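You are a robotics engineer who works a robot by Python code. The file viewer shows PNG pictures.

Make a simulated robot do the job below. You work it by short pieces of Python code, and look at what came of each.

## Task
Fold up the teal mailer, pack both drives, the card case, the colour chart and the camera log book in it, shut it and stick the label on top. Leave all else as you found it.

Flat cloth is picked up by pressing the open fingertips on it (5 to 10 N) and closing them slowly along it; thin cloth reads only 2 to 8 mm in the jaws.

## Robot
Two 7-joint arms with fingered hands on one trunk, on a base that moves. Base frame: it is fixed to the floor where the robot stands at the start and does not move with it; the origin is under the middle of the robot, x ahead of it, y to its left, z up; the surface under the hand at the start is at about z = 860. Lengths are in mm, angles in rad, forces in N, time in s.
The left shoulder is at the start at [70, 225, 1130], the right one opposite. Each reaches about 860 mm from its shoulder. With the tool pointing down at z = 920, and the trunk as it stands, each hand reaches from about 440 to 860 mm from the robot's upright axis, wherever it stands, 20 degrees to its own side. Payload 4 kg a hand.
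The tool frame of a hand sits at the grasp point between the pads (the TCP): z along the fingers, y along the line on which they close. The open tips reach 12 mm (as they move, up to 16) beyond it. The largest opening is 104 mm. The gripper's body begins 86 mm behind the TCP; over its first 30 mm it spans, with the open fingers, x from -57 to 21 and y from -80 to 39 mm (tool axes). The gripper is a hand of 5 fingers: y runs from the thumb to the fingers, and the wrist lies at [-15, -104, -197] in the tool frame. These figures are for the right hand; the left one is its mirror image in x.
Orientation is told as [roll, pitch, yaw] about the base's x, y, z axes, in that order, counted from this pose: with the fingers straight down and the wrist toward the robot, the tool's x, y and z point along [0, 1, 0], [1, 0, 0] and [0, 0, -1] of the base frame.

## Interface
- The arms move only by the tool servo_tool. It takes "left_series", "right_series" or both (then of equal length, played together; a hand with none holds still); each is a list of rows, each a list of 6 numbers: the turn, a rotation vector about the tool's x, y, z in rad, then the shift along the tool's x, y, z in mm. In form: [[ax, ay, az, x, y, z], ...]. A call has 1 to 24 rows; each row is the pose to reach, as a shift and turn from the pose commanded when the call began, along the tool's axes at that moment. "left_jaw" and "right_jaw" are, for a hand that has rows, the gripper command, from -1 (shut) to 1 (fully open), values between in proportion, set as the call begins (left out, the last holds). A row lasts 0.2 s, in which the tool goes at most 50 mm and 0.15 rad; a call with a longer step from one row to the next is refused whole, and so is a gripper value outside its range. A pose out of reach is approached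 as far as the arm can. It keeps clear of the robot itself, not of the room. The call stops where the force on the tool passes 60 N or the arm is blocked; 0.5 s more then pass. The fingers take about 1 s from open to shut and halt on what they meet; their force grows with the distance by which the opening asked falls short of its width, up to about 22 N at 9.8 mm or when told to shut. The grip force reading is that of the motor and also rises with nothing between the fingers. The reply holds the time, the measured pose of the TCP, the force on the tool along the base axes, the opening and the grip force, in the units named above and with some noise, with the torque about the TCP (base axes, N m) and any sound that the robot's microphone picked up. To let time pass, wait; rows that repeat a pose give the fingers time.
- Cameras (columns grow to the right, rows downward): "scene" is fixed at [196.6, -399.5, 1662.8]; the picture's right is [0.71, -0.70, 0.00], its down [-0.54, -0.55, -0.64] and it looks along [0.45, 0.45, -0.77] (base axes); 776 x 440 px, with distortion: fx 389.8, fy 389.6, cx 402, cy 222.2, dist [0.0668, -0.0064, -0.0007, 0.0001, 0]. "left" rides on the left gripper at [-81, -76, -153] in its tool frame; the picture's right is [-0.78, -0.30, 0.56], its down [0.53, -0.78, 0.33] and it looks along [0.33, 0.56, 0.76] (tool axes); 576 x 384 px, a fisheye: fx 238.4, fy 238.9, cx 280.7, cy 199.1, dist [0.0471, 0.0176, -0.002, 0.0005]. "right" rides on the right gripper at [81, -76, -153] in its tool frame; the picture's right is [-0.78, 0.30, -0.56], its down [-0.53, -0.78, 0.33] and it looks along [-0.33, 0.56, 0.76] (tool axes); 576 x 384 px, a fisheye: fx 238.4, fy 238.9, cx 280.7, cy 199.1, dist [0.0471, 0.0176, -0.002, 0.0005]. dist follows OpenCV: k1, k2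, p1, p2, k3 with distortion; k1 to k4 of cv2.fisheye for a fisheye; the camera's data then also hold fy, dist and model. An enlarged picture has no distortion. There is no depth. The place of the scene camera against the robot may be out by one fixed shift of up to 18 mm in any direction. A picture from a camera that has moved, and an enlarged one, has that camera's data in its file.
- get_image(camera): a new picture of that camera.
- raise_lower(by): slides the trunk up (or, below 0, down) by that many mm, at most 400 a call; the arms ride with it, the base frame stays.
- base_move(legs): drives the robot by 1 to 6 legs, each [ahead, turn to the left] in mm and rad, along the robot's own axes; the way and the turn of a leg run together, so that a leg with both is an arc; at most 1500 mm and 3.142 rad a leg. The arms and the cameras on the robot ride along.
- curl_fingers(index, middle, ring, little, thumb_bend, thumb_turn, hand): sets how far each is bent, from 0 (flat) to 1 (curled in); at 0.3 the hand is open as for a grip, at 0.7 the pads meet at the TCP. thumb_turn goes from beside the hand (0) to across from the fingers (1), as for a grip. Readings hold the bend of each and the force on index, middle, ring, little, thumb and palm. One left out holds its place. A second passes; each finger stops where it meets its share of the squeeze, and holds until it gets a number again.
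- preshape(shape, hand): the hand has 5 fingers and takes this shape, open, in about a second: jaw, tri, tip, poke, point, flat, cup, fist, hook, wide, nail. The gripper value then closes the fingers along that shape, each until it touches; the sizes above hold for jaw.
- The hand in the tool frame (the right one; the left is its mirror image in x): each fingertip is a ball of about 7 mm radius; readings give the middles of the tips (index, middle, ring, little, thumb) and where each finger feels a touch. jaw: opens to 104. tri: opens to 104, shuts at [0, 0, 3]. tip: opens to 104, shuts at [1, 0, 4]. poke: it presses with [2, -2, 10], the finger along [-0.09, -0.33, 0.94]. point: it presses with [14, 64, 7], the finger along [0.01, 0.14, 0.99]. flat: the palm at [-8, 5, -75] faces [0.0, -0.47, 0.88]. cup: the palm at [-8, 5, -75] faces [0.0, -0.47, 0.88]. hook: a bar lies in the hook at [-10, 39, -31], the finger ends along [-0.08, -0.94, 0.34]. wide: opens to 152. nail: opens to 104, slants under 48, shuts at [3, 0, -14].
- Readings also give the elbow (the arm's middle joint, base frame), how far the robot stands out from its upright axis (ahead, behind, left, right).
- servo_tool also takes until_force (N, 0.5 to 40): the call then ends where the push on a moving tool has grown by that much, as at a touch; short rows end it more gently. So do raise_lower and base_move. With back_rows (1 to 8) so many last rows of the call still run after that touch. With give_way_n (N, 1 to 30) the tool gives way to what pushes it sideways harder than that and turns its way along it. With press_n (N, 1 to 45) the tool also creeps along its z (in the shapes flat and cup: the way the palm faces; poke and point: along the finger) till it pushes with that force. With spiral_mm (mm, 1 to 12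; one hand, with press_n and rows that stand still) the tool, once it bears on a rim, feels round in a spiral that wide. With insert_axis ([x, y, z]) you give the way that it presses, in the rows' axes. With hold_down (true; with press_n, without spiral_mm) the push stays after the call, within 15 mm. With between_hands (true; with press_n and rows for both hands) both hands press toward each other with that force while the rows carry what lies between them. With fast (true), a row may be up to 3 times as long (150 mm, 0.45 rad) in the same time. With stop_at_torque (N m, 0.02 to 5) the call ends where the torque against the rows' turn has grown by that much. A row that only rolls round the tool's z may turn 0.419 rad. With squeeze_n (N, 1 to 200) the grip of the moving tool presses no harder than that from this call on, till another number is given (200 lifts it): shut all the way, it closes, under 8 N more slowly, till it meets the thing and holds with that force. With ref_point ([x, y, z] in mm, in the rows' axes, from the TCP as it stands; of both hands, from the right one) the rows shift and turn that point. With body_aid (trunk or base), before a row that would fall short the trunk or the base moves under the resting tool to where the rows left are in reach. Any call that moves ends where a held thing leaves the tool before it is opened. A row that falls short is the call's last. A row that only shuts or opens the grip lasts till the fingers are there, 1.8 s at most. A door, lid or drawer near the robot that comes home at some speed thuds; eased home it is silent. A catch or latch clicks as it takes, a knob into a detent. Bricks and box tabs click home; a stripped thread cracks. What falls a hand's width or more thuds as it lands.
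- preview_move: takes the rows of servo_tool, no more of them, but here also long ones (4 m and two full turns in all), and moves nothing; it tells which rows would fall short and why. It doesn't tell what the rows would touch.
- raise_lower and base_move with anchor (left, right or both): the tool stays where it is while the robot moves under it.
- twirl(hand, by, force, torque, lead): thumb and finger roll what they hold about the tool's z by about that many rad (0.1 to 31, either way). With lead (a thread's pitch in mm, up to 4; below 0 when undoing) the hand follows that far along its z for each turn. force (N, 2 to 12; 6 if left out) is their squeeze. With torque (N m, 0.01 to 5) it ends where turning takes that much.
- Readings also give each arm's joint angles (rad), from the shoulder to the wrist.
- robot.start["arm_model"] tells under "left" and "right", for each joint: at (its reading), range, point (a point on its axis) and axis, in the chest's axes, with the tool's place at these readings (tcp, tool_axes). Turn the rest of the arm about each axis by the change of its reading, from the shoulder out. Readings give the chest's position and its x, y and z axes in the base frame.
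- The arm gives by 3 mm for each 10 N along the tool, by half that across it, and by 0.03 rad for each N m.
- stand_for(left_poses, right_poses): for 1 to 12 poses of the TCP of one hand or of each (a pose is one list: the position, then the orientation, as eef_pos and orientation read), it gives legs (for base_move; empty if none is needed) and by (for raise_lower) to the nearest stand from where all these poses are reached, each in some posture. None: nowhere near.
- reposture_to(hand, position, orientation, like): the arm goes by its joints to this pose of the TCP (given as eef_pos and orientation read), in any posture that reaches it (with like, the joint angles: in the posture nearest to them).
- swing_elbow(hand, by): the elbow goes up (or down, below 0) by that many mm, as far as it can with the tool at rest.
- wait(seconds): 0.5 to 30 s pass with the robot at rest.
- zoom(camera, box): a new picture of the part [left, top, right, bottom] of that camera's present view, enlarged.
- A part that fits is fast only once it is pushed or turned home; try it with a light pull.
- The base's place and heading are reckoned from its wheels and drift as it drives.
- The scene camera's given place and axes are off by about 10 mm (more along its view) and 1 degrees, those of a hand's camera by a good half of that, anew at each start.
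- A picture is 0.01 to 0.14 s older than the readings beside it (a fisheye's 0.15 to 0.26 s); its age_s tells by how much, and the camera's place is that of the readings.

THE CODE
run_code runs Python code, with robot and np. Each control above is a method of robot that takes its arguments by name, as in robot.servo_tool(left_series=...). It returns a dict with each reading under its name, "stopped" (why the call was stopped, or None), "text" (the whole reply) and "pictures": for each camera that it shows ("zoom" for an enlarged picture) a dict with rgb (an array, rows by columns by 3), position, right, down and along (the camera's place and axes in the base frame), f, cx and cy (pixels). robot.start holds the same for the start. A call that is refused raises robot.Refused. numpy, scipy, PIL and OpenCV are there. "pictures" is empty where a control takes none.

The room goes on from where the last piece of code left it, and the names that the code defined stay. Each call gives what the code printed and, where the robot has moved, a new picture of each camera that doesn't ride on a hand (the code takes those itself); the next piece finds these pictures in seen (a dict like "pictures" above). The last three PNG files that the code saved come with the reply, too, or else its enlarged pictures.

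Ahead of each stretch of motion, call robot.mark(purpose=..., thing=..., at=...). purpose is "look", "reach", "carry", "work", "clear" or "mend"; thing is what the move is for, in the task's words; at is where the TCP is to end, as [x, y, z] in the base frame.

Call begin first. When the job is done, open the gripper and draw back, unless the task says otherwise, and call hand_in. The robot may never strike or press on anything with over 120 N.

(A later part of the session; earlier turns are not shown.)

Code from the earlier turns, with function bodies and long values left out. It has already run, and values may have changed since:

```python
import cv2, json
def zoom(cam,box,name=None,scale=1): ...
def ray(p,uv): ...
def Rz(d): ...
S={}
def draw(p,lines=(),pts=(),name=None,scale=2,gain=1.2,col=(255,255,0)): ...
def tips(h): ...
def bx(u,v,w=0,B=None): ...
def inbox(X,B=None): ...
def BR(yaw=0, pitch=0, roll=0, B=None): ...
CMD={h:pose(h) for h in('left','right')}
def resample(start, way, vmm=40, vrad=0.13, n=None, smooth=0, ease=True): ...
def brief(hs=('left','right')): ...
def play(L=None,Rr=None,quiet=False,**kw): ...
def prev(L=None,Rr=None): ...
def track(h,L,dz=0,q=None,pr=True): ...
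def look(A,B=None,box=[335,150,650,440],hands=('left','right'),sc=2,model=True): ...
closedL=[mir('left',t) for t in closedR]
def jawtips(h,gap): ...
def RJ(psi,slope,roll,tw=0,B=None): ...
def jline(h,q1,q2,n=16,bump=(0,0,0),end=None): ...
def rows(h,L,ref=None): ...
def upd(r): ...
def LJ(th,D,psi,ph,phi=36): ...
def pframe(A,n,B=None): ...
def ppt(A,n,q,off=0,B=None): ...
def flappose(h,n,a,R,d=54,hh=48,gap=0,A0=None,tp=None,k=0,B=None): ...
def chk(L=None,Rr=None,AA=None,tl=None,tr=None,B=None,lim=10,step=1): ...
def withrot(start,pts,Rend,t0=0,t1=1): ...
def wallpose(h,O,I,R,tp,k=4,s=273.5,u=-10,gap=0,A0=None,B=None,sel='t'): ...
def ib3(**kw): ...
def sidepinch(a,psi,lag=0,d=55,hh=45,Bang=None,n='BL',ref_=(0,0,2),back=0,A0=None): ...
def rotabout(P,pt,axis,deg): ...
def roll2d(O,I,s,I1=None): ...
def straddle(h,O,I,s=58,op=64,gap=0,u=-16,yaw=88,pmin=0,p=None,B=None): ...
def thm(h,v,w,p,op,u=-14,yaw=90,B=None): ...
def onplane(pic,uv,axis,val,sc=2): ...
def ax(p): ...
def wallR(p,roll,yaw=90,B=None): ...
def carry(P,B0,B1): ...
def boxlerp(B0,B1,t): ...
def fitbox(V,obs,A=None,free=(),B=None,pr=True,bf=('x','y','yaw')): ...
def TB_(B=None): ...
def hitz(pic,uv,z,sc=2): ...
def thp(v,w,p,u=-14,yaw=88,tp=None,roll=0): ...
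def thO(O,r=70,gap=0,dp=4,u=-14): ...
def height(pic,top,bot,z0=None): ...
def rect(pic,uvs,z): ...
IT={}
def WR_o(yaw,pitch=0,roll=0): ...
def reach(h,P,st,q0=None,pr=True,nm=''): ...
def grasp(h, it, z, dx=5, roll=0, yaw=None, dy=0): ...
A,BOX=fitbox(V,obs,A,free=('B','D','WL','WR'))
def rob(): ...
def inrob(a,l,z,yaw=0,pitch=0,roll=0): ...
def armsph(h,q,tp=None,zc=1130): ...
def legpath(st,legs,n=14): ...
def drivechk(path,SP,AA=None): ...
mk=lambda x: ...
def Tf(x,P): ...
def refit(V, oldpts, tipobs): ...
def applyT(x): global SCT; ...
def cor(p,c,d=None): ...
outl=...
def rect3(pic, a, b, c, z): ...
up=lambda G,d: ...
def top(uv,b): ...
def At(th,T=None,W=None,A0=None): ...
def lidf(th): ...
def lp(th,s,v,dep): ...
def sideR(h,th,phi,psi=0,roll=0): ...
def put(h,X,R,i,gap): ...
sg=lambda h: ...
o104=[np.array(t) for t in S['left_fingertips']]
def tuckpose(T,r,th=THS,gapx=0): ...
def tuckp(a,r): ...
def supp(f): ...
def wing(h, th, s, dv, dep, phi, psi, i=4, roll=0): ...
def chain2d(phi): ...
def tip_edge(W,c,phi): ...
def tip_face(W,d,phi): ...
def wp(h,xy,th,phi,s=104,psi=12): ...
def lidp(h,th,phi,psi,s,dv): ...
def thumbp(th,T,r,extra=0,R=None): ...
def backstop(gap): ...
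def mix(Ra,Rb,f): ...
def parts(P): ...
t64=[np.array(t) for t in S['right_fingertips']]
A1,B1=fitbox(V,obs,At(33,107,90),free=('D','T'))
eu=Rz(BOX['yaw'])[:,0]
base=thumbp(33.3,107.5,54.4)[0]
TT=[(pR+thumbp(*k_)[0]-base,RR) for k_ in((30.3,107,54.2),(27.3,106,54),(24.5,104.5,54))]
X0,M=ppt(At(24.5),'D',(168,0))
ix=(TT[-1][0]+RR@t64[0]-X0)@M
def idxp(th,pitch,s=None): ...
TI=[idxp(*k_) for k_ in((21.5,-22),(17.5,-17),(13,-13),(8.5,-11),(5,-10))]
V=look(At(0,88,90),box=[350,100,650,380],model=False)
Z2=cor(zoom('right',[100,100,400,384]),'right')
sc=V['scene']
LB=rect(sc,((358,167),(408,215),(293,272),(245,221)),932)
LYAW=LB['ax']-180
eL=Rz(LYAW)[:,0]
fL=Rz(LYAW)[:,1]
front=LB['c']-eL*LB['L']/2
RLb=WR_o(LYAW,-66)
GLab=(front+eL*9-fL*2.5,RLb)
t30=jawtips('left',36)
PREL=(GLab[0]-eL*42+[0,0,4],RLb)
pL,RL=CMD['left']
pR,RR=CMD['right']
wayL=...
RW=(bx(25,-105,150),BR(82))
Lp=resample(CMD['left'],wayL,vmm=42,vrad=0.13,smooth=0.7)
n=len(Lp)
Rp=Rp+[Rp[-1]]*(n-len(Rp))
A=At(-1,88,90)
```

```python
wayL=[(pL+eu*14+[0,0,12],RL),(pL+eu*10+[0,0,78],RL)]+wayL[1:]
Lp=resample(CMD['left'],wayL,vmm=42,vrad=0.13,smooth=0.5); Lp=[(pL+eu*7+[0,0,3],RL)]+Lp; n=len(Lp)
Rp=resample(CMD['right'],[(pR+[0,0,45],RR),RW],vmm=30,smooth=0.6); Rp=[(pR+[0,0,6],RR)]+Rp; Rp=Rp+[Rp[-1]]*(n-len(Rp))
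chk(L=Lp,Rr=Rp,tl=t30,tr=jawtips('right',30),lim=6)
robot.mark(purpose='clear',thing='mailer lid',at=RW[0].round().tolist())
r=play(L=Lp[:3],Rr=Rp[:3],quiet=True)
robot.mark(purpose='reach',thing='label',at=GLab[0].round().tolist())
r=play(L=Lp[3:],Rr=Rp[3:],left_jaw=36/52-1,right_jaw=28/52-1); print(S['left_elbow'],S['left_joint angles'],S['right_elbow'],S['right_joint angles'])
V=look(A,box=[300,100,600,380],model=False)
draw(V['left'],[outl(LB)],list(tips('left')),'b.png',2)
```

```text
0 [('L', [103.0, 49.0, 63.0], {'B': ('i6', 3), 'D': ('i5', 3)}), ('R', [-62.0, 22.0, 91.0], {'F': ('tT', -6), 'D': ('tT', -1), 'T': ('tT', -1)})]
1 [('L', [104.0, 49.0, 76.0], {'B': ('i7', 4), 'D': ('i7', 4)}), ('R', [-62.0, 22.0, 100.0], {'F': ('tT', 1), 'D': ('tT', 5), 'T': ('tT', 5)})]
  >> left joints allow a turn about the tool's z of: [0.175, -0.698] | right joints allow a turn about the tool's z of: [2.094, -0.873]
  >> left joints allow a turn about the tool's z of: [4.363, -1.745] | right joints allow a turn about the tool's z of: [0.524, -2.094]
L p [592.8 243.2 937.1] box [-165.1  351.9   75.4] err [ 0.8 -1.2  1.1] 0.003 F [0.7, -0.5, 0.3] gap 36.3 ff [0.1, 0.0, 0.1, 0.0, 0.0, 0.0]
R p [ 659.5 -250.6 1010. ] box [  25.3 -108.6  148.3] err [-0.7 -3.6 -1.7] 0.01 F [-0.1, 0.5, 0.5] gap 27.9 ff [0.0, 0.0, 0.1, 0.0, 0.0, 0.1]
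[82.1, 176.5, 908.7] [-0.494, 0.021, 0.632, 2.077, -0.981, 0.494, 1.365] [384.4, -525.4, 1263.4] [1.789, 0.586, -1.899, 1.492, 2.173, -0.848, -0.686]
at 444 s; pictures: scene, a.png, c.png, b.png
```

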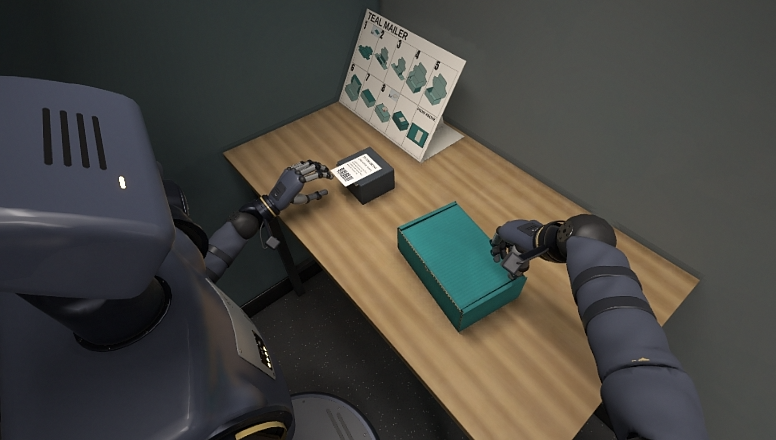

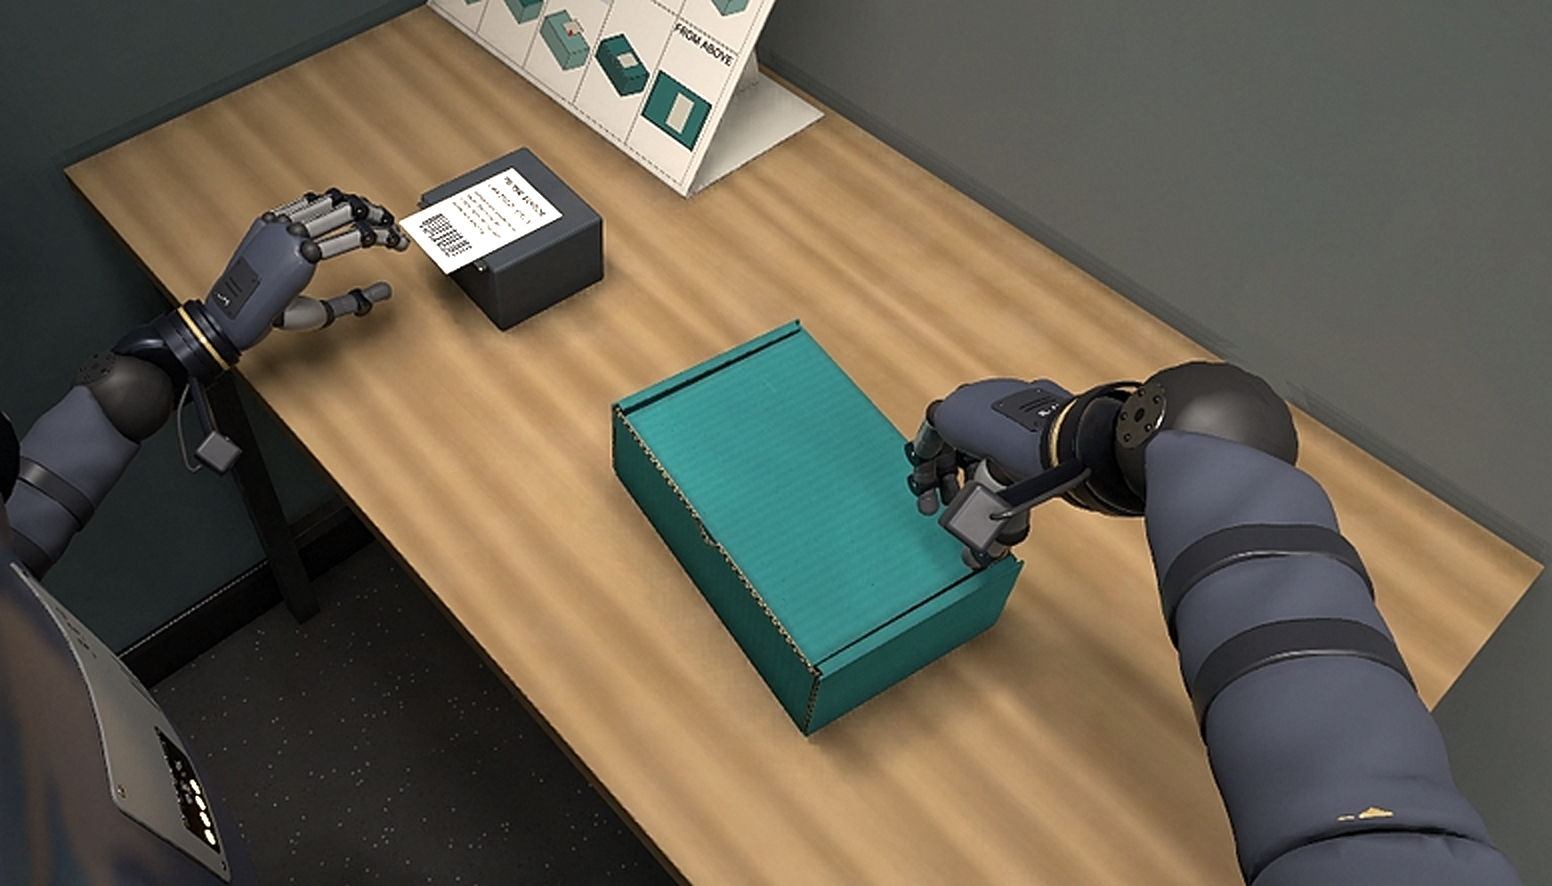

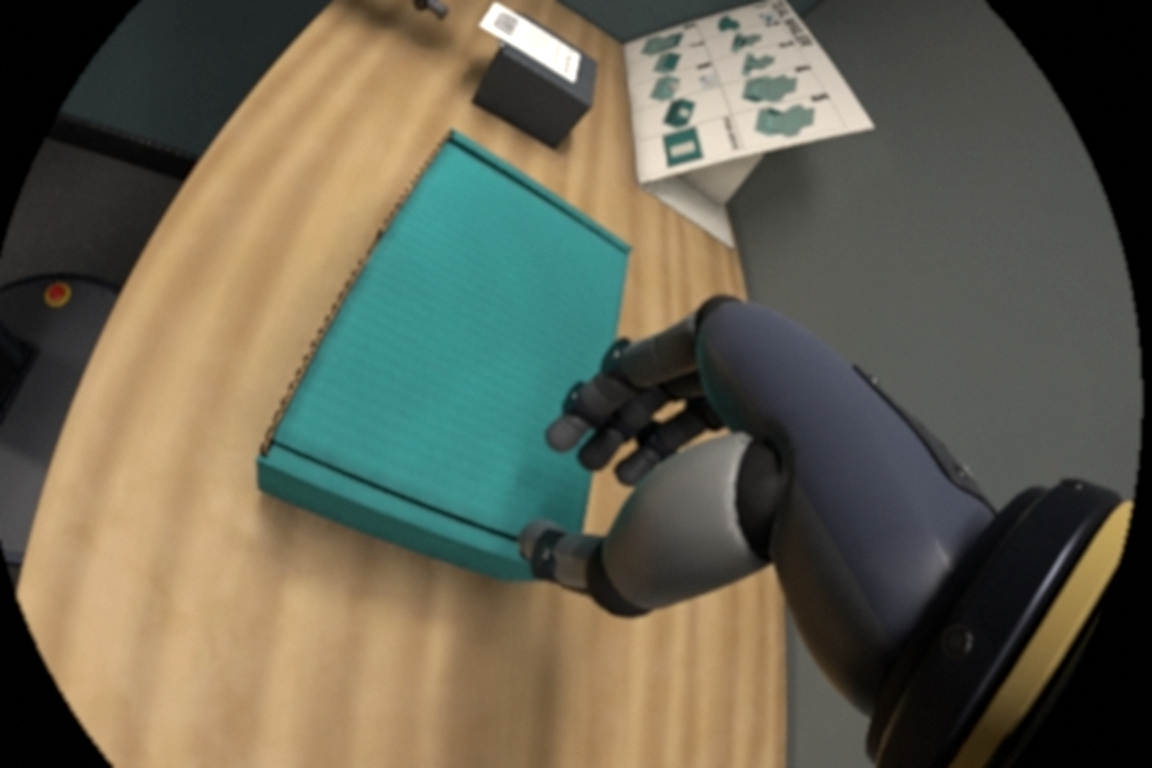

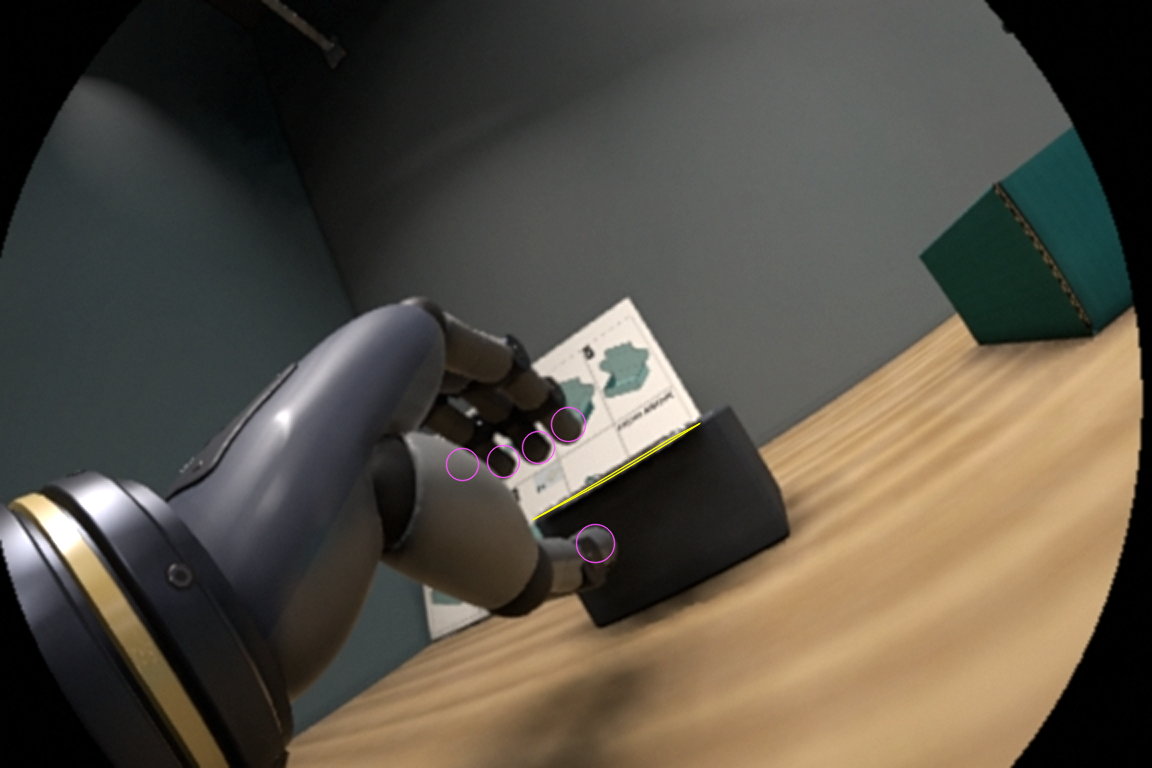

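```python
Z1=cor(zoom('left',[255,185,385,295]),'left'); draw(Z1,[],list(tips('left')),'a.png',2,gain=2.2)
Z3=cor(zoom('scene',[315,145,405,205]),'scene'); draw(Z3,[],[],'b.png',2,gain=1.3)
Z4=cor(zoom('scene',[372,92,442,156]),'scene'); draw(Z4,[],[],'c.png',2,gain=1.3)
```

```text
at 444 s; pictures: a.png, b.png, c.png
```

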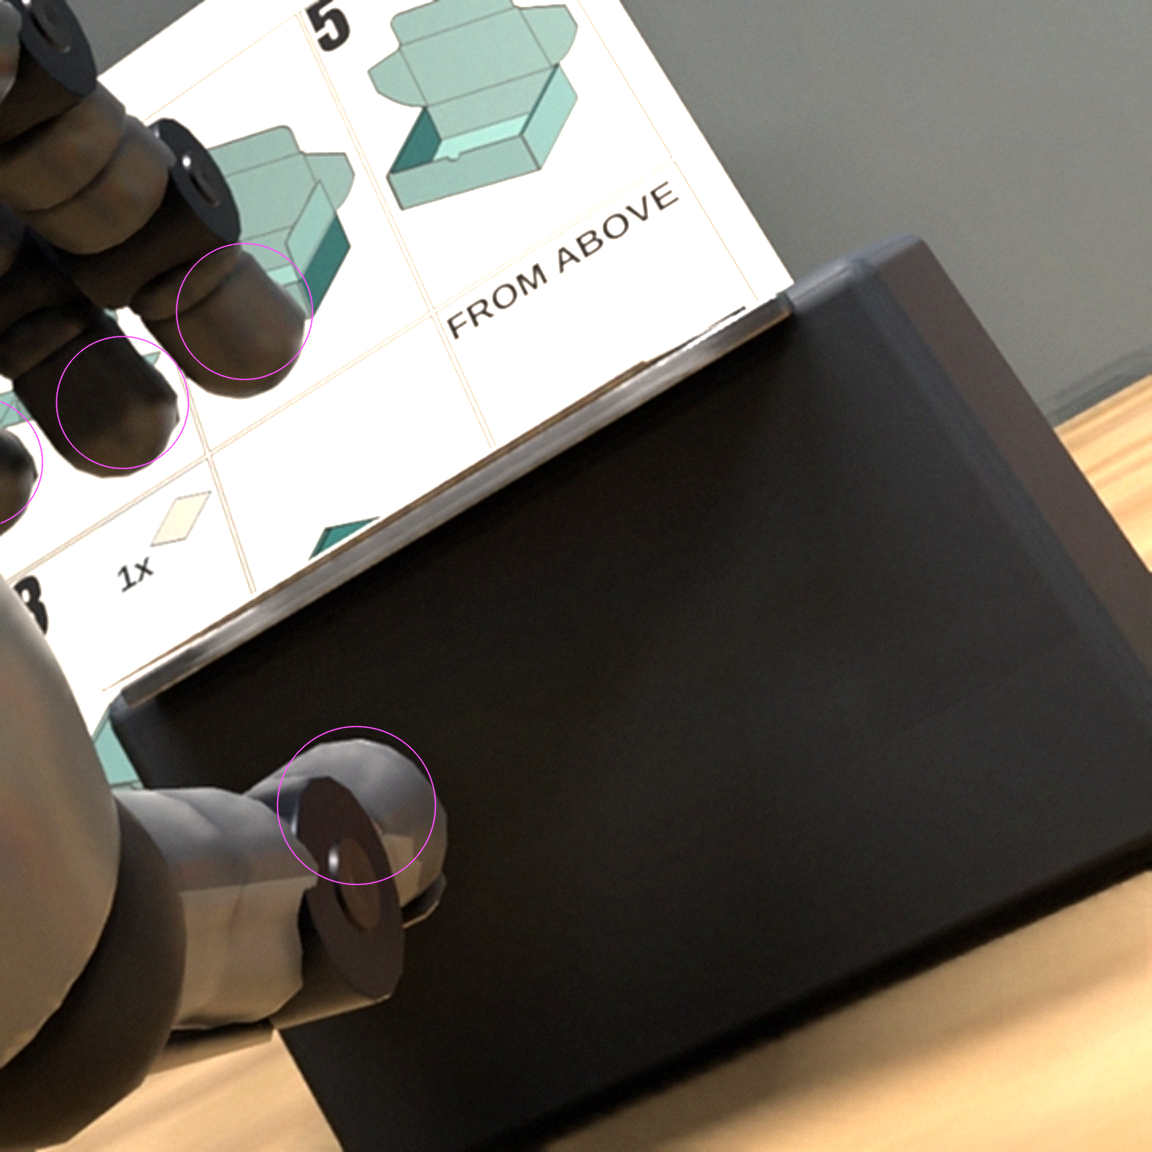

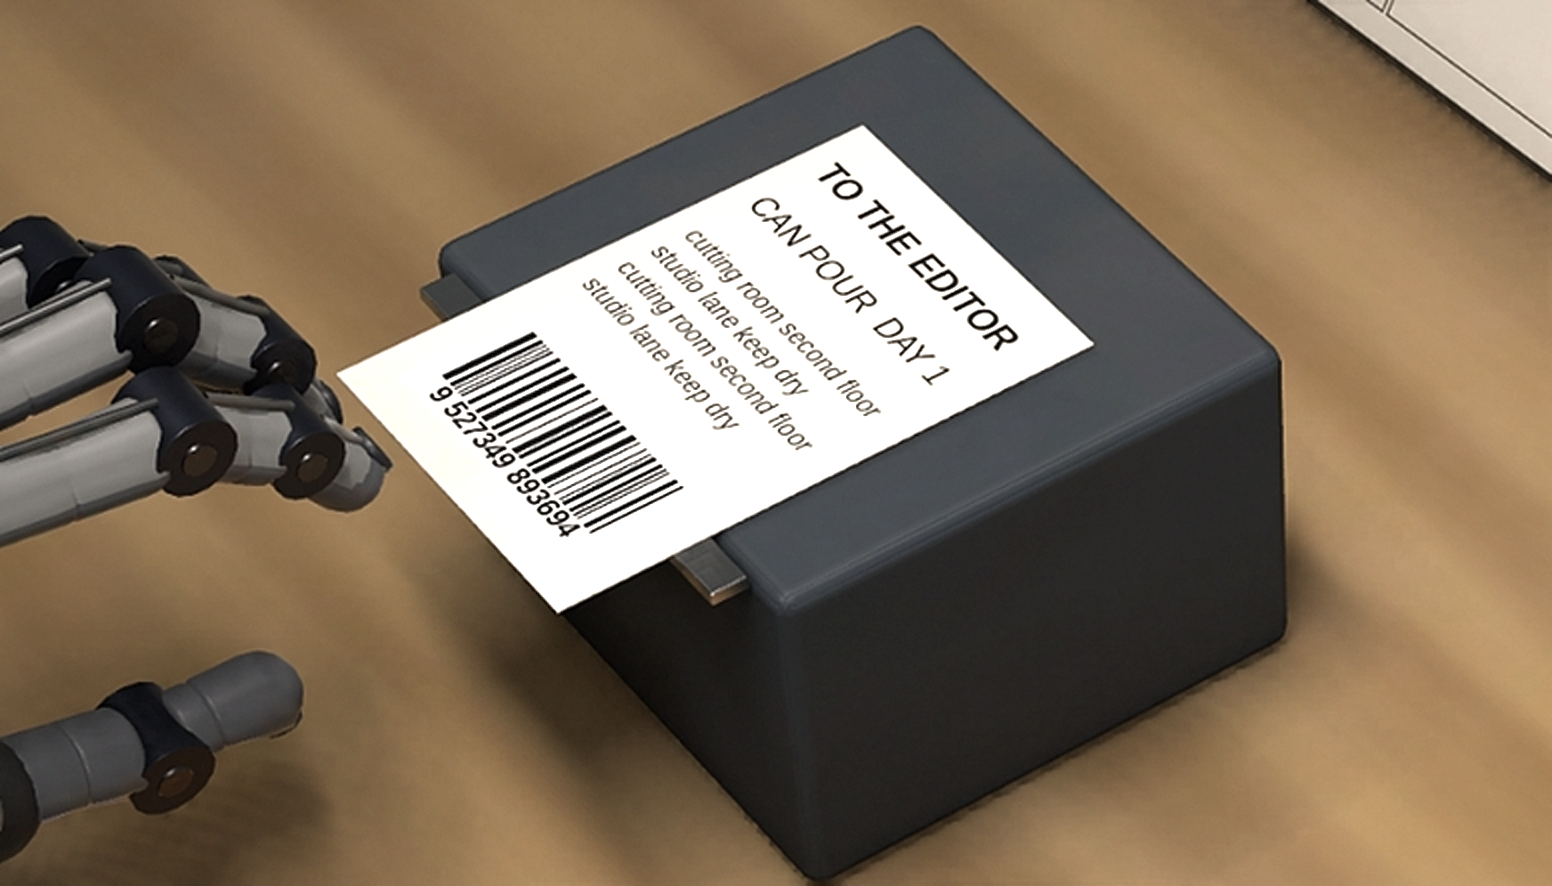

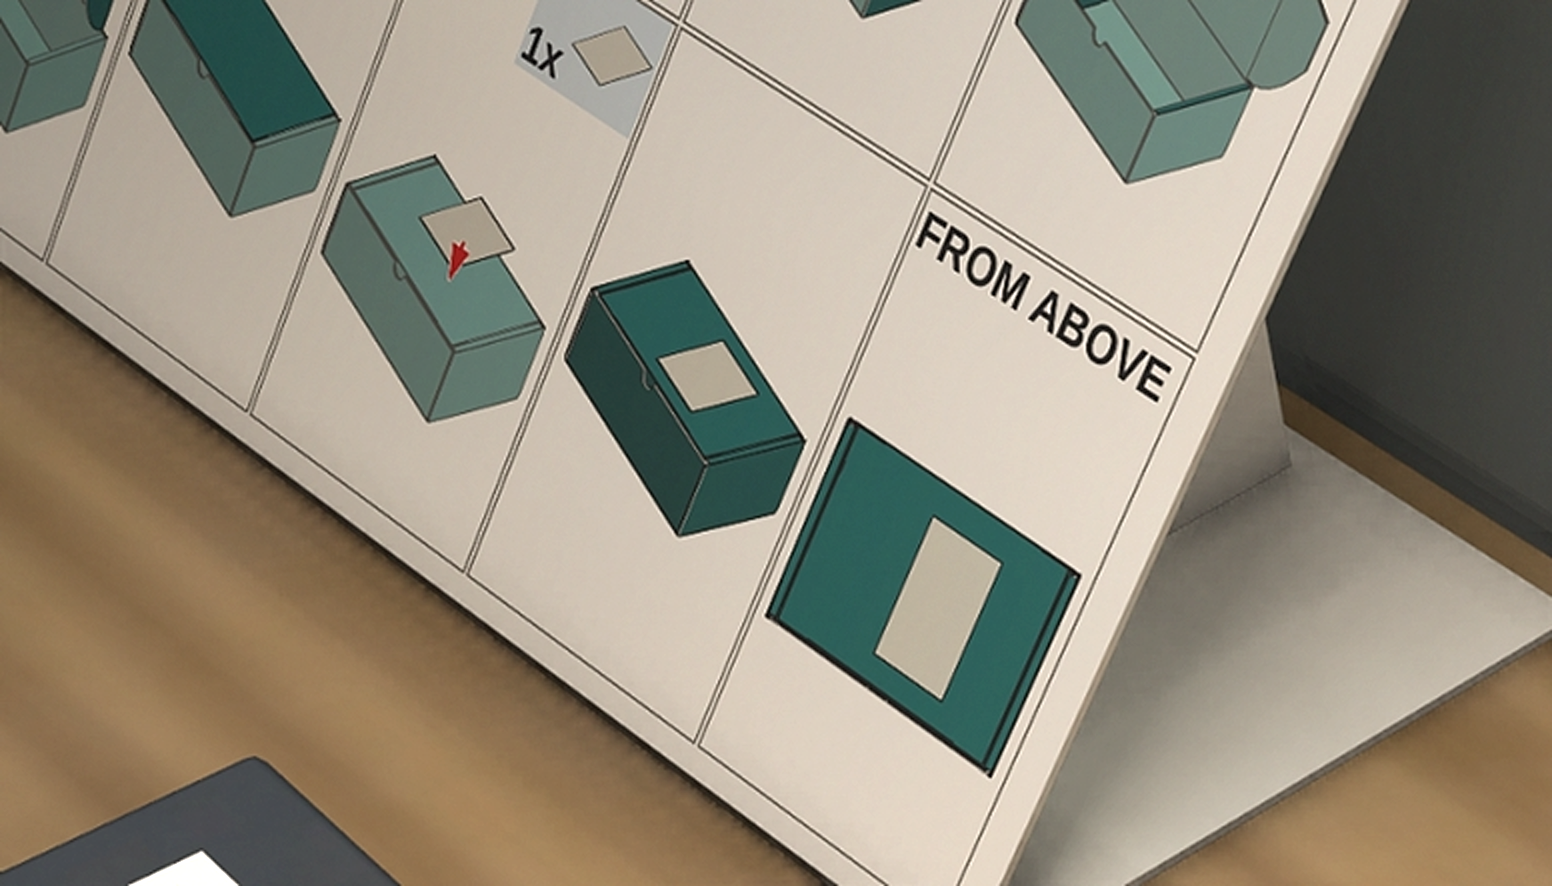

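```python
Hh=cv2.getPerspectiveTransform(np.float32([(850,419),(1080,574),(990,775),(766,614)]),np.float32([(85,127),(85,-127),(-83,-127),(-83,127)]))
q_=cv2.perspectiveTransform(np.float32([[(934,517),(1001,563),(942,700),(874,653)]]),Hh)[0]; print(q_.round(1),q_.mean(0))
LB=rect(Z3,((862,125),(1094,345),(558,612),(337,373)),932); print(LB)
LYAW=LB['ax']-180; eL=Rz(LYAW)[:,0]; fL=Rz(LYAW)[:,1]; front=LB['c']-eL*LB['L']/2
for nm,uv,z in(('ledge',(712,594),930),('ledge back',(748,578),930),('body',(785,600),931),('ledge L',(420,289),930)): print(nm,round((hitz(Z3,uv,z)-front)@eL,1),round((hitz(Z3,uv,z)-front)@fL,1))
# cross-check with the left camera: front corners of the label
for uv,uv3 in(((744,308),(558,612)),((105,689),(337,373))):
    d1=ray(Z1,np.array(uv)/2-.25); d2=ray(Z3,np.array(uv3)/2-.25); o1=np.array(Z1['position']); o2=np.array(Z3['position'])
    t=np.linalg.lstsq(np.c_[d1,-d2],o2-o1,rcond=None)[0]; print((o1+d1*t[0]).round(1),(o2+d2*t[1]).round(1))
for i,uv in((0,(352,478)),(4,(268,688))):
    X=tips('left')[i]; print(i,X.round(1),(hitz(Z3,uv,X[2])-X).round(1))
print(np.round(S['left_fingertips'],1), np.round(closedL,1))
```

```text
[[ 58.1  16.3]
 [ 57.8 -57.7]
 [-56.9 -59.1]
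 [-57.8  16.7]] [  0.32 -20.95]
{'c': array([680.8, 234. , 932. ]), 'L': np.float64(114.3), 'W': np.float64(76.7), 'ax': np.float64(172.4), 'skew': np.float64(-0.7)}
ledge 24.5 -49.1
ledge back 31.7 -49.5
body 33.4 -59.0
ledge L 25.0 50.8
[615.7 192.8 933. ] [615.5 198.4 937.7]
[628.9 278.5 932.8] [629.  278.4 932.8]
0 [605.9 235.5 958.3] [-6.6 -5.   0. ]
4 [584.6 244.2 912.1] [-3.2 -2.4  0. ]
[[ -5.9  25.1   4.1]
 [ 11.1  24.    4. ]
 [ 28.2  25.2  -0.1]
 [ 41.3  28.1 -11.8]
 [ -0.1 -26.2   2.7]] [[ -6.   7.   4.]
 [ 11.   7.   4.]
 [ 27.   8.   0.]
 [ 42.  10. -12.]
 [ -0.  -8.   3.]]
at 444 s; pictures: none, as the robot has not moved
```

```python
RLb=WR_o(LYAW,-66); fr=front+eL*1.0+fL*1.0
GLab=(np.r_[(fr+eL*12.5)[:2],934.0],RLb)
RPl=BR(0,-64); PL0=(bx(-45,-21,150),RPl); PL1=(bx(-45,-21,105),RPl)
way=[(GLab[0]+[-12,0,75],RLb),(bx(-50,120,172),mix(RLb,RPl,0.7)),(bx(-47,-21,165),RPl),PL1]
LL=resample(GLab,way,vmm=40,smooth=0.7); print(len(LL))
t=prev([GLab]+LL,None); print(t); q=track('left',[GLab]+LL[::3]+[PL1])
chk(L=LL,tl=closedL,tr=S['right_fingertips'],lim=8)
```

```text
15
every row is in reach
left fingertips at the last pose, as now bent (base frame): [[627.0, -158.0, 986.0], [632.0, -142.0, 986.0], [632.0, -125.0, 988.0], [627.0, -109.0, 996.0], [606.0, -146.0, 941.0]]
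  q [-0.46  0.23  0.47  1.99 -0.64  0.3   1.08] e 0 0.00 margin 0.52 elbow [-56. 310. 913.] wrist [237. 413. 919.]
  q [-0.51  0.3   0.45  2.05 -0.47  0.22  0.97] e 0 0.00 margin 0.46 elbow [-66. 332. 925.] wrist [234. 412. 937.]
  q [-0.52  0.4   0.34  2.3  -0.37 -0.07  0.88] e 0 0.00 margin 0.22 elbow [-64. 359. 935.] wrist [ 239.  360. 1000.]
  q [-0.33  0.33 -0.02  2.37 -0.58 -0.33  0.84] e 0 0.00 margin 0.14 elbow [-13. 332. 905.] wrist [ 269.  260. 1014.]
  q [-0.08  0.35 -0.48  2.32 -0.93 -0.65  1.01] e 0 0.00 margin 0.19 elbow [ 64. 329. 893.] wrist [ 288.  158. 1023.]
  q [ 0.11  0.27 -0.84  2.17 -1.16 -0.89  1.14] e 0 0.00 margin 0.34 elbow [119. 297. 887.] wrist [ 284.   63. 1007.]
  q [ 0.11  0.3  -0.92  2.04 -1.31 -0.9   1.35] e 0 0.00 margin 0.47 elbow [118. 306. 890.] wrist [285.  54. 959.]
0 [('L', [-124.0, 360.0, 91.0], {'printer': ('tT', 16), 'label': ('t7', 2)})]
14 [('L', [-45.0, -21.0, 105.0], {'F': ('t6', 3), 'D': ('t6', 4), 'T': ('t6', 4)})]
at 444 s; pictures: scene
```

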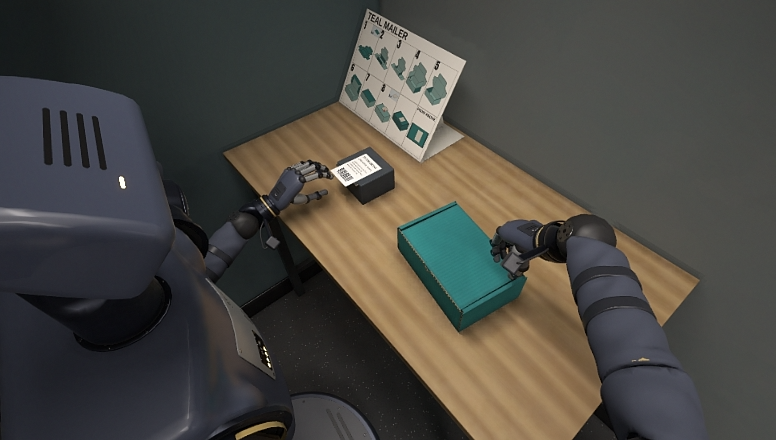

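```python
robot.mark(purpose='reach',thing='label',at=GLab[0].round().tolist())
p0=CMD['left'][0]; g=GLab[0]-[0.5,-1,0.8]
r=play(L=[(p0+(g-p0)*f,RLb) for f in(0.4,0.8,1)])
print(tips('left').round(1))
ok=max(S['left_finger forces'])<0.6 and np.linalg.norm(S['left_wrist_force'])<2.5
if ok:
    r=play(L=[CMD['left']],left_jaw=-1,squeeze_n=5)
    print(tips('left').round(1))
Z1=cor(zoom('left',[255,170,385,280]),'left'); draw(Z1,[],[],'a.png',2,gain=2.0)
Z3=cor(zoom('scene',[315,145,405,205]),'scene'); draw(Z3,[],[],'b.png',2,gain=1.3)
```

```text
>> left joints allow a turn about the tool's z of: [3.84, -1.745]
L p [638.3 241.8 934. ] box [-120.7  362.1   72.3] err [1.1 0.  0.8] 0.005 F [-0.2, 0.2, 0.0] gap 36.3 ff [0.0, 0.0, 0.1, 0.1, 0.0, 0.0]
[[651.4 234.  955.2]
 [653.2 251.  954.2]
 [652.3 268.3 957. ]
 [644.7 282.6 964.5]
 [630.1 242.8 909. ]]
  >> left_mean force: [-0.11, -0.2, 1.01] | left_touch: [[-5.9, 4.2, 5.9], [10.9, 3.3, 6.0], [27.8, 1.2, 3.2], -, [-0.6, -1.9, -6.0]] | right_mean force: [0.01, 0.13, 0.12] | left joints allow a turn about the tool's z of: [3.84, -1.745]
L p [637.1 241.3 934.1] box [-121.7  361.3   72.4] err [-0.1 -0.5  0.9] 0.004 F [0.0, 0.2, 3.9] gap 2.2 ff [3.2, 0.3, 2.5, 0.0, 2.5, 0.1]
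[[643.6 233.4 939.5]
 [645.2 250.9 941.3]
 [644.8 268.1 939.8]
 [633.8 285.6 943.7]
 [637.5 239.7 927.5]]
at 447 s; pictures: scene, a.png, b.png
```

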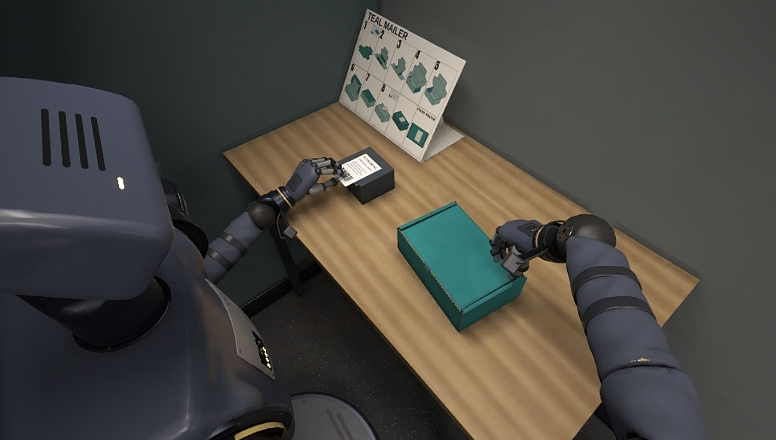

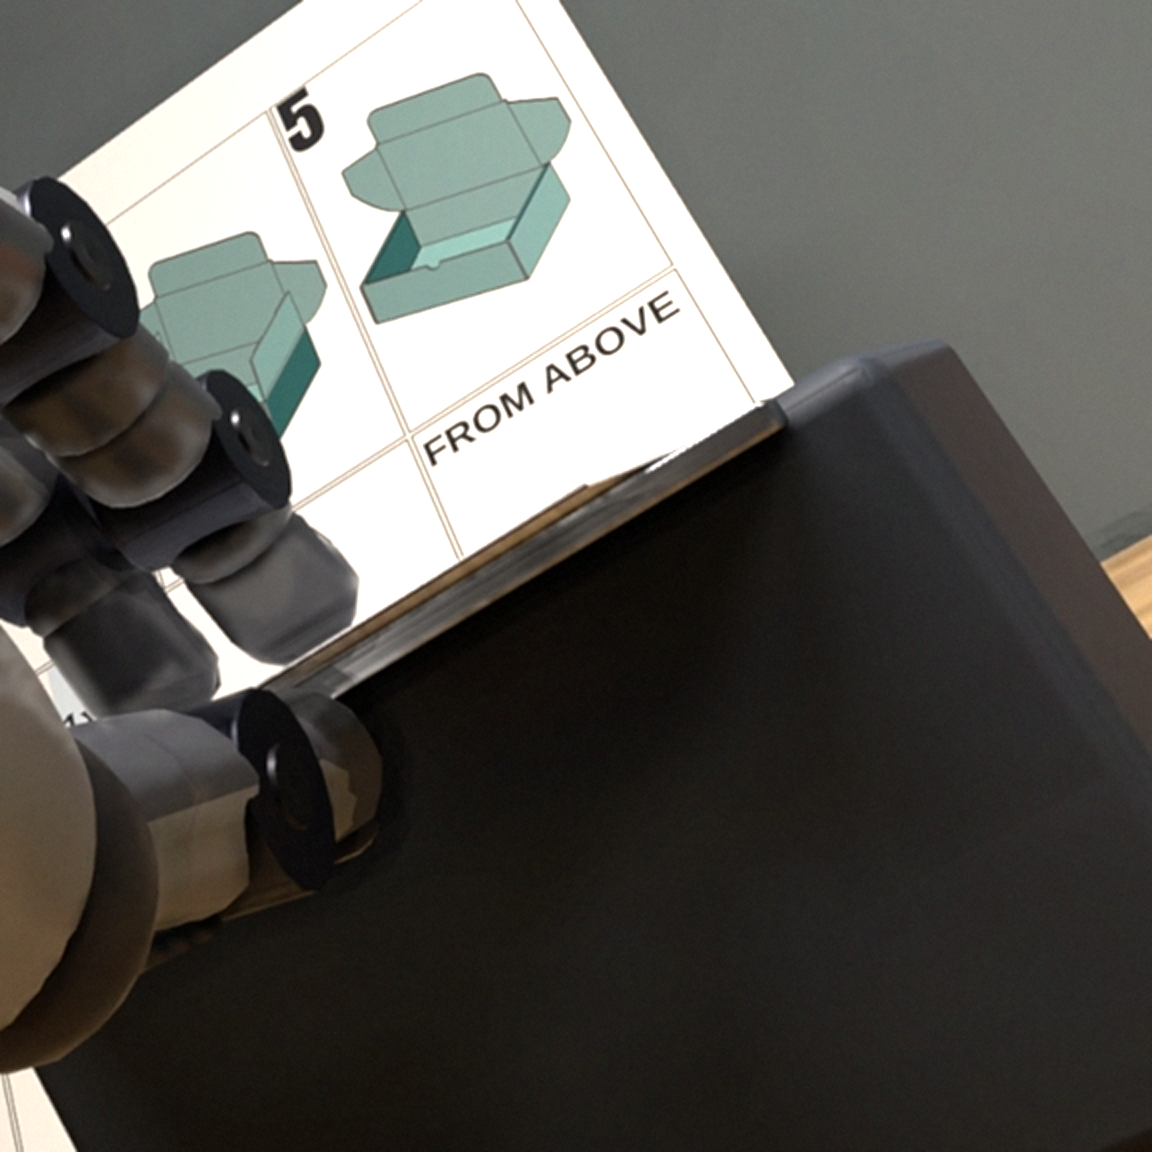

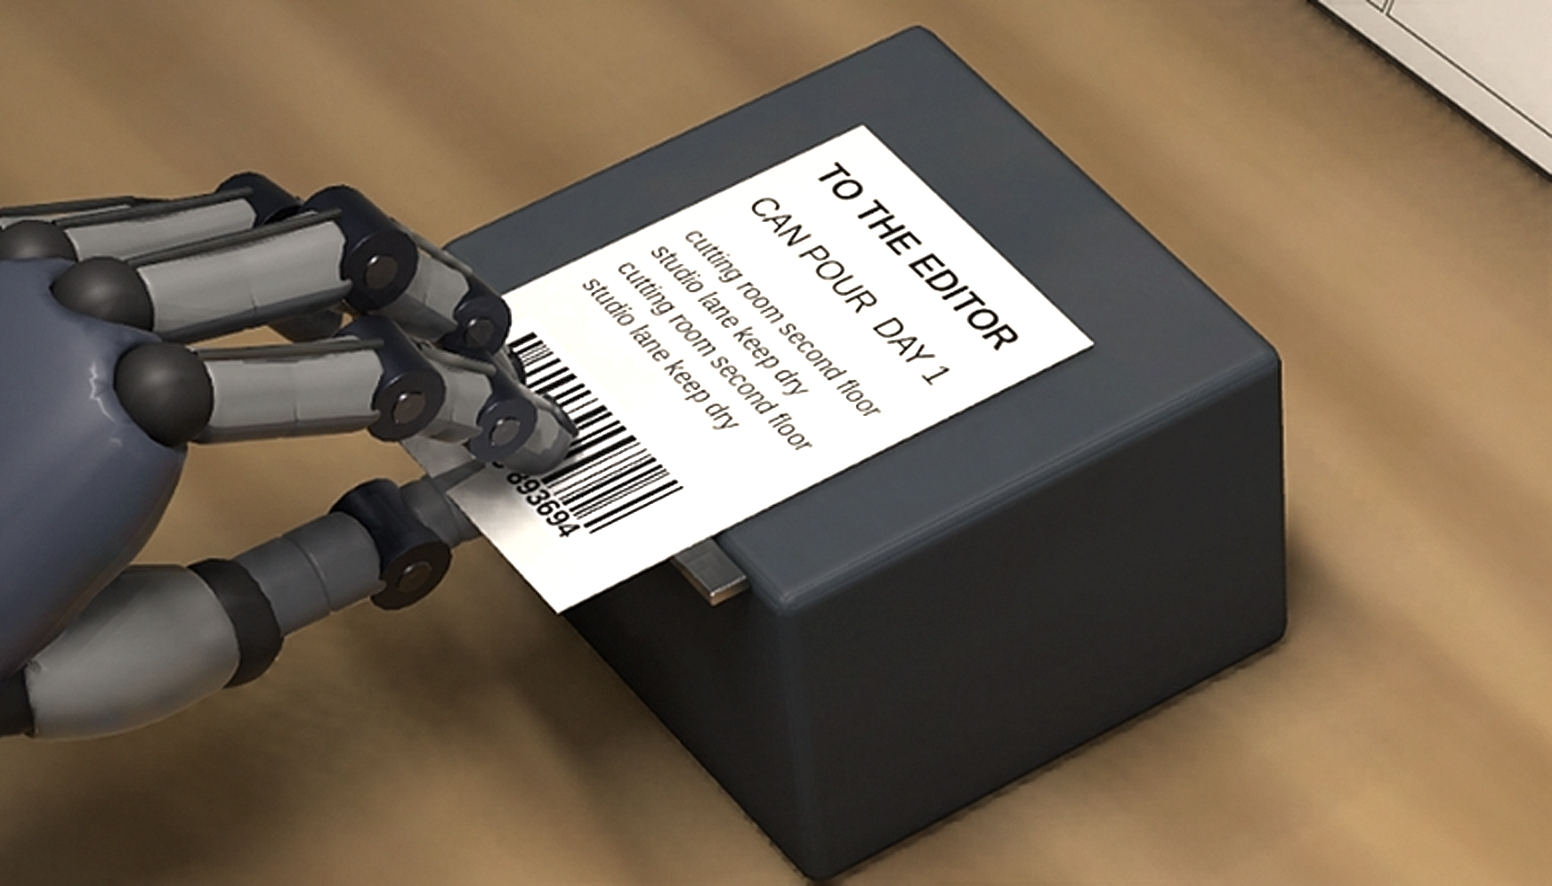

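```python
robot.mark(purpose='carry',thing='label',at=PL1[0].round().tolist())
g=CMD['left'][0]
r=play(L=[(g-eL*a+[0,0,b],RLb) for a,b in((1,2),(4,5),(9,10),(14,17))],squeeze_n=7,until_force=11)
print(tips('left').round(1))
Z1=cor(zoom('left',[255,170,385,280]),'left'); draw(Z1,[],[],'a.png',2,gain=2.0)
Z3=cor(zoom('scene',[315,145,405,205]),'scene'); draw(Z3,[],[],'b.png',2,gain=1.3)
```

```text
>> left_touch: [[-6.6, 2.6, 6.0], -, [27.5, -1.4, 2.4], -, [0.9, 0.9, 1.5]] | left joints allow a turn about the tool's z of: [4.538, -1.92]
L p [624.5 243.1 951.6] box [-134.4  359.8   89.9] err [ 1.2 -0.5  1.4] 0.005 F [-0.1, 0.9, 0.1] gap 1.0 ff [3.4, 0.2, 0.9, 0.0, 4.4, 0.0]
[[630.2 236.2 956.3]
 [631.9 253.7 957. ]
 [630.8 270.2 955.5]
 [621.2 287.4 961.2]
 [623.7 241.4 945. ]]
at 448 s; pictures: scene, a.png, b.png
```

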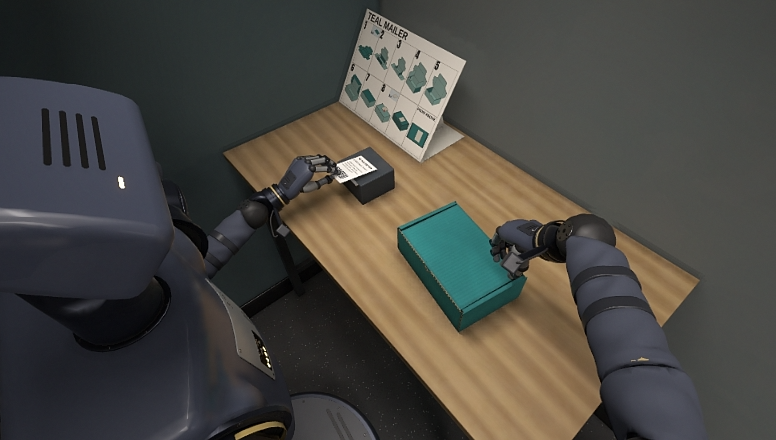

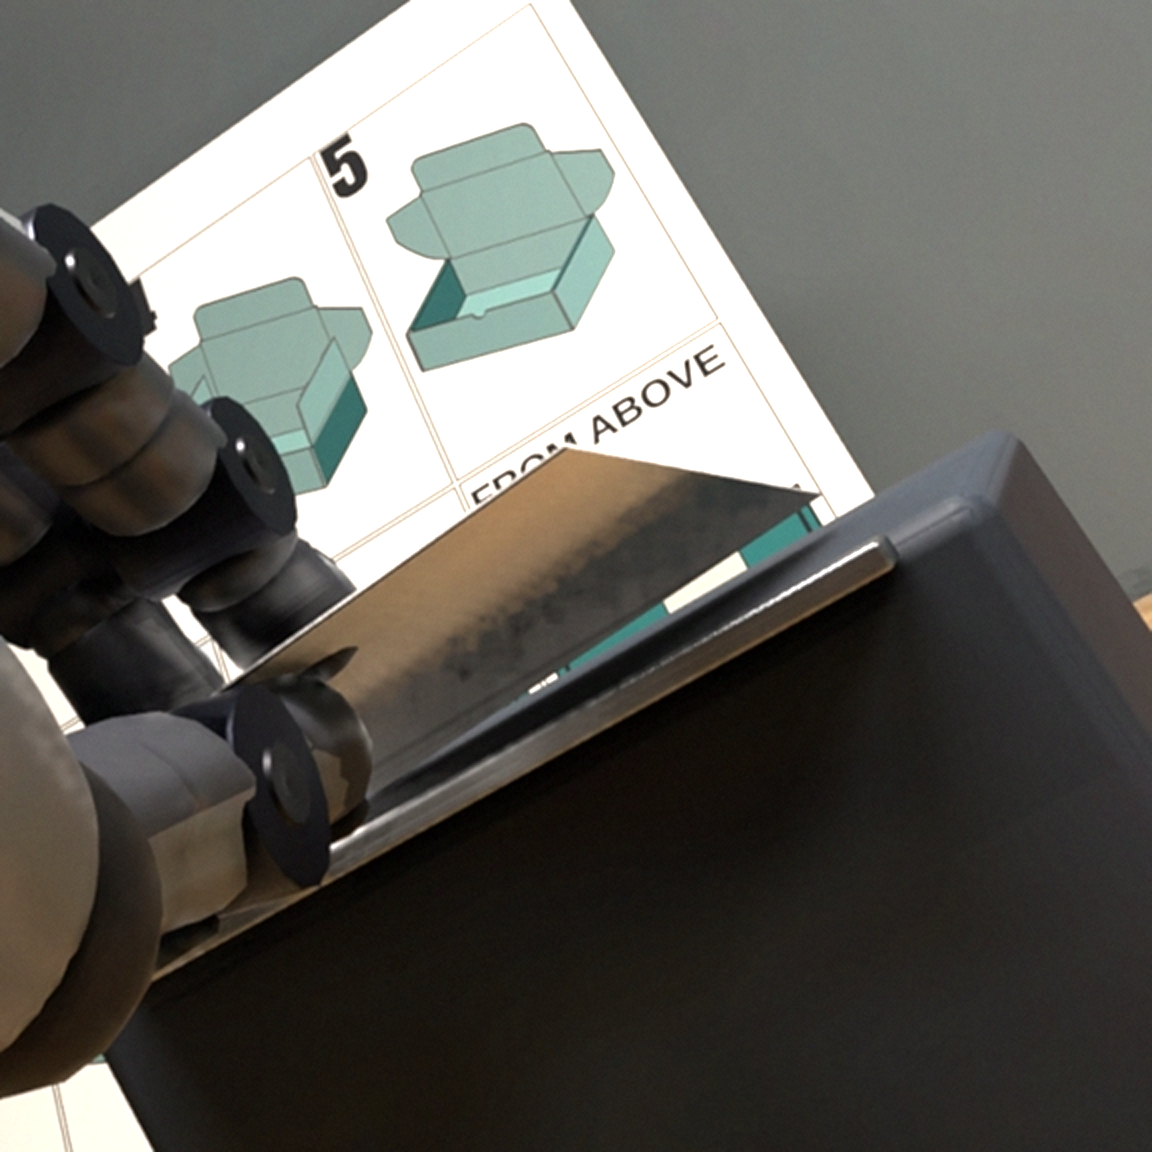

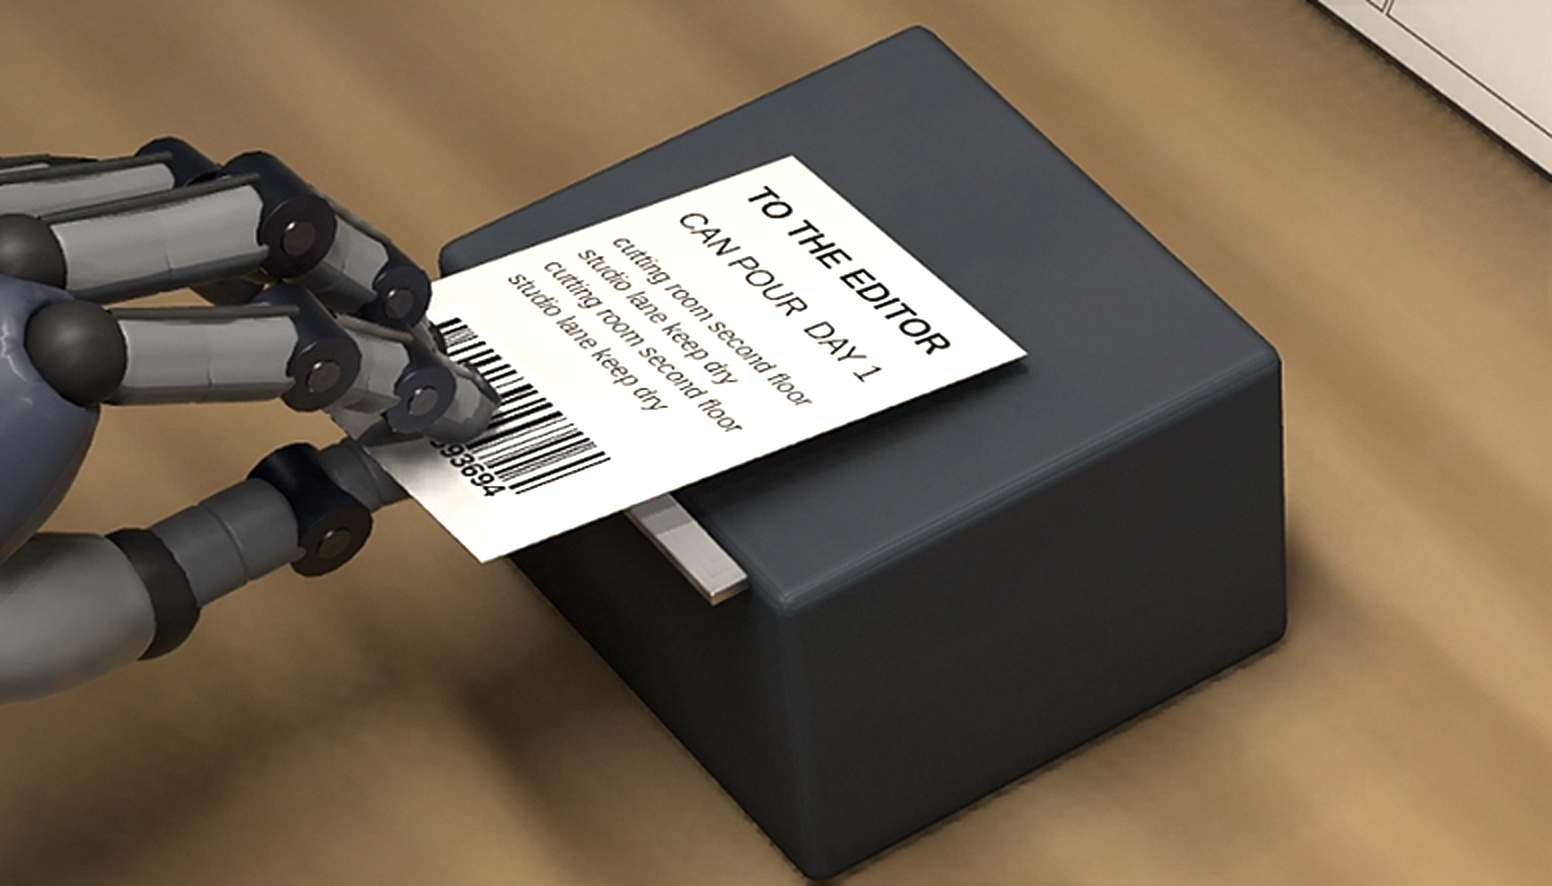

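```python
p,R=CMD['left']
PH=(bx(-47,-19,160),RPl)
way=[(p+[-6,0,68],R),(bx(-60,120,172),mix(RLb,RPl,0.7)),PH]
LL=resample(CMD['left'],way,vmm=38,smooth=0.7); LL=[(p+[-1,0,8],R)]+LL; print(len(LL))
t=prev(LL,None); print(t[:30])
if 'every row' in t:
    r=play(L=LL); print(S['left_elbow'],S['left_joint angles'],tips('left').round(1))
    V=look(A,box=[370,180,550,340],model=False)
```

```text
15
every row is in reach
left fin
  >> left_touch: [[-7.5, 1.1, 2.6], -, [27.8, -0.5, 0.4], -, [-0.9, -0.3, 1.6]] | left joints allow a turn about the tool's z of: [4.887, -0.524]
L p [ 614.2 -146.3 1019.6] box [-45.1 -19.3 157.9] err [ 1.7 -0.8 -2.1] 0.009 F [-1.2, -0.5, 0.4] gap 0.7 ff [4.3, 0.0, 1.0, 0.1, 5.3, 0.0]
[269.7, 172.4, 883.4] [0.079, 0.194, -0.806, 2.169, -1.145, -0.848, 1.058] [[ 618.  -154.8 1023.2]
 [ 623.5 -137.5 1024.5]
 [ 623.8 -120.2 1023.4]
 [ 616.8 -102.6 1028.3]
 [ 613.  -147.8 1013.1]]
at 452 s; pictures: scene, a.png, b.png, c.png
```

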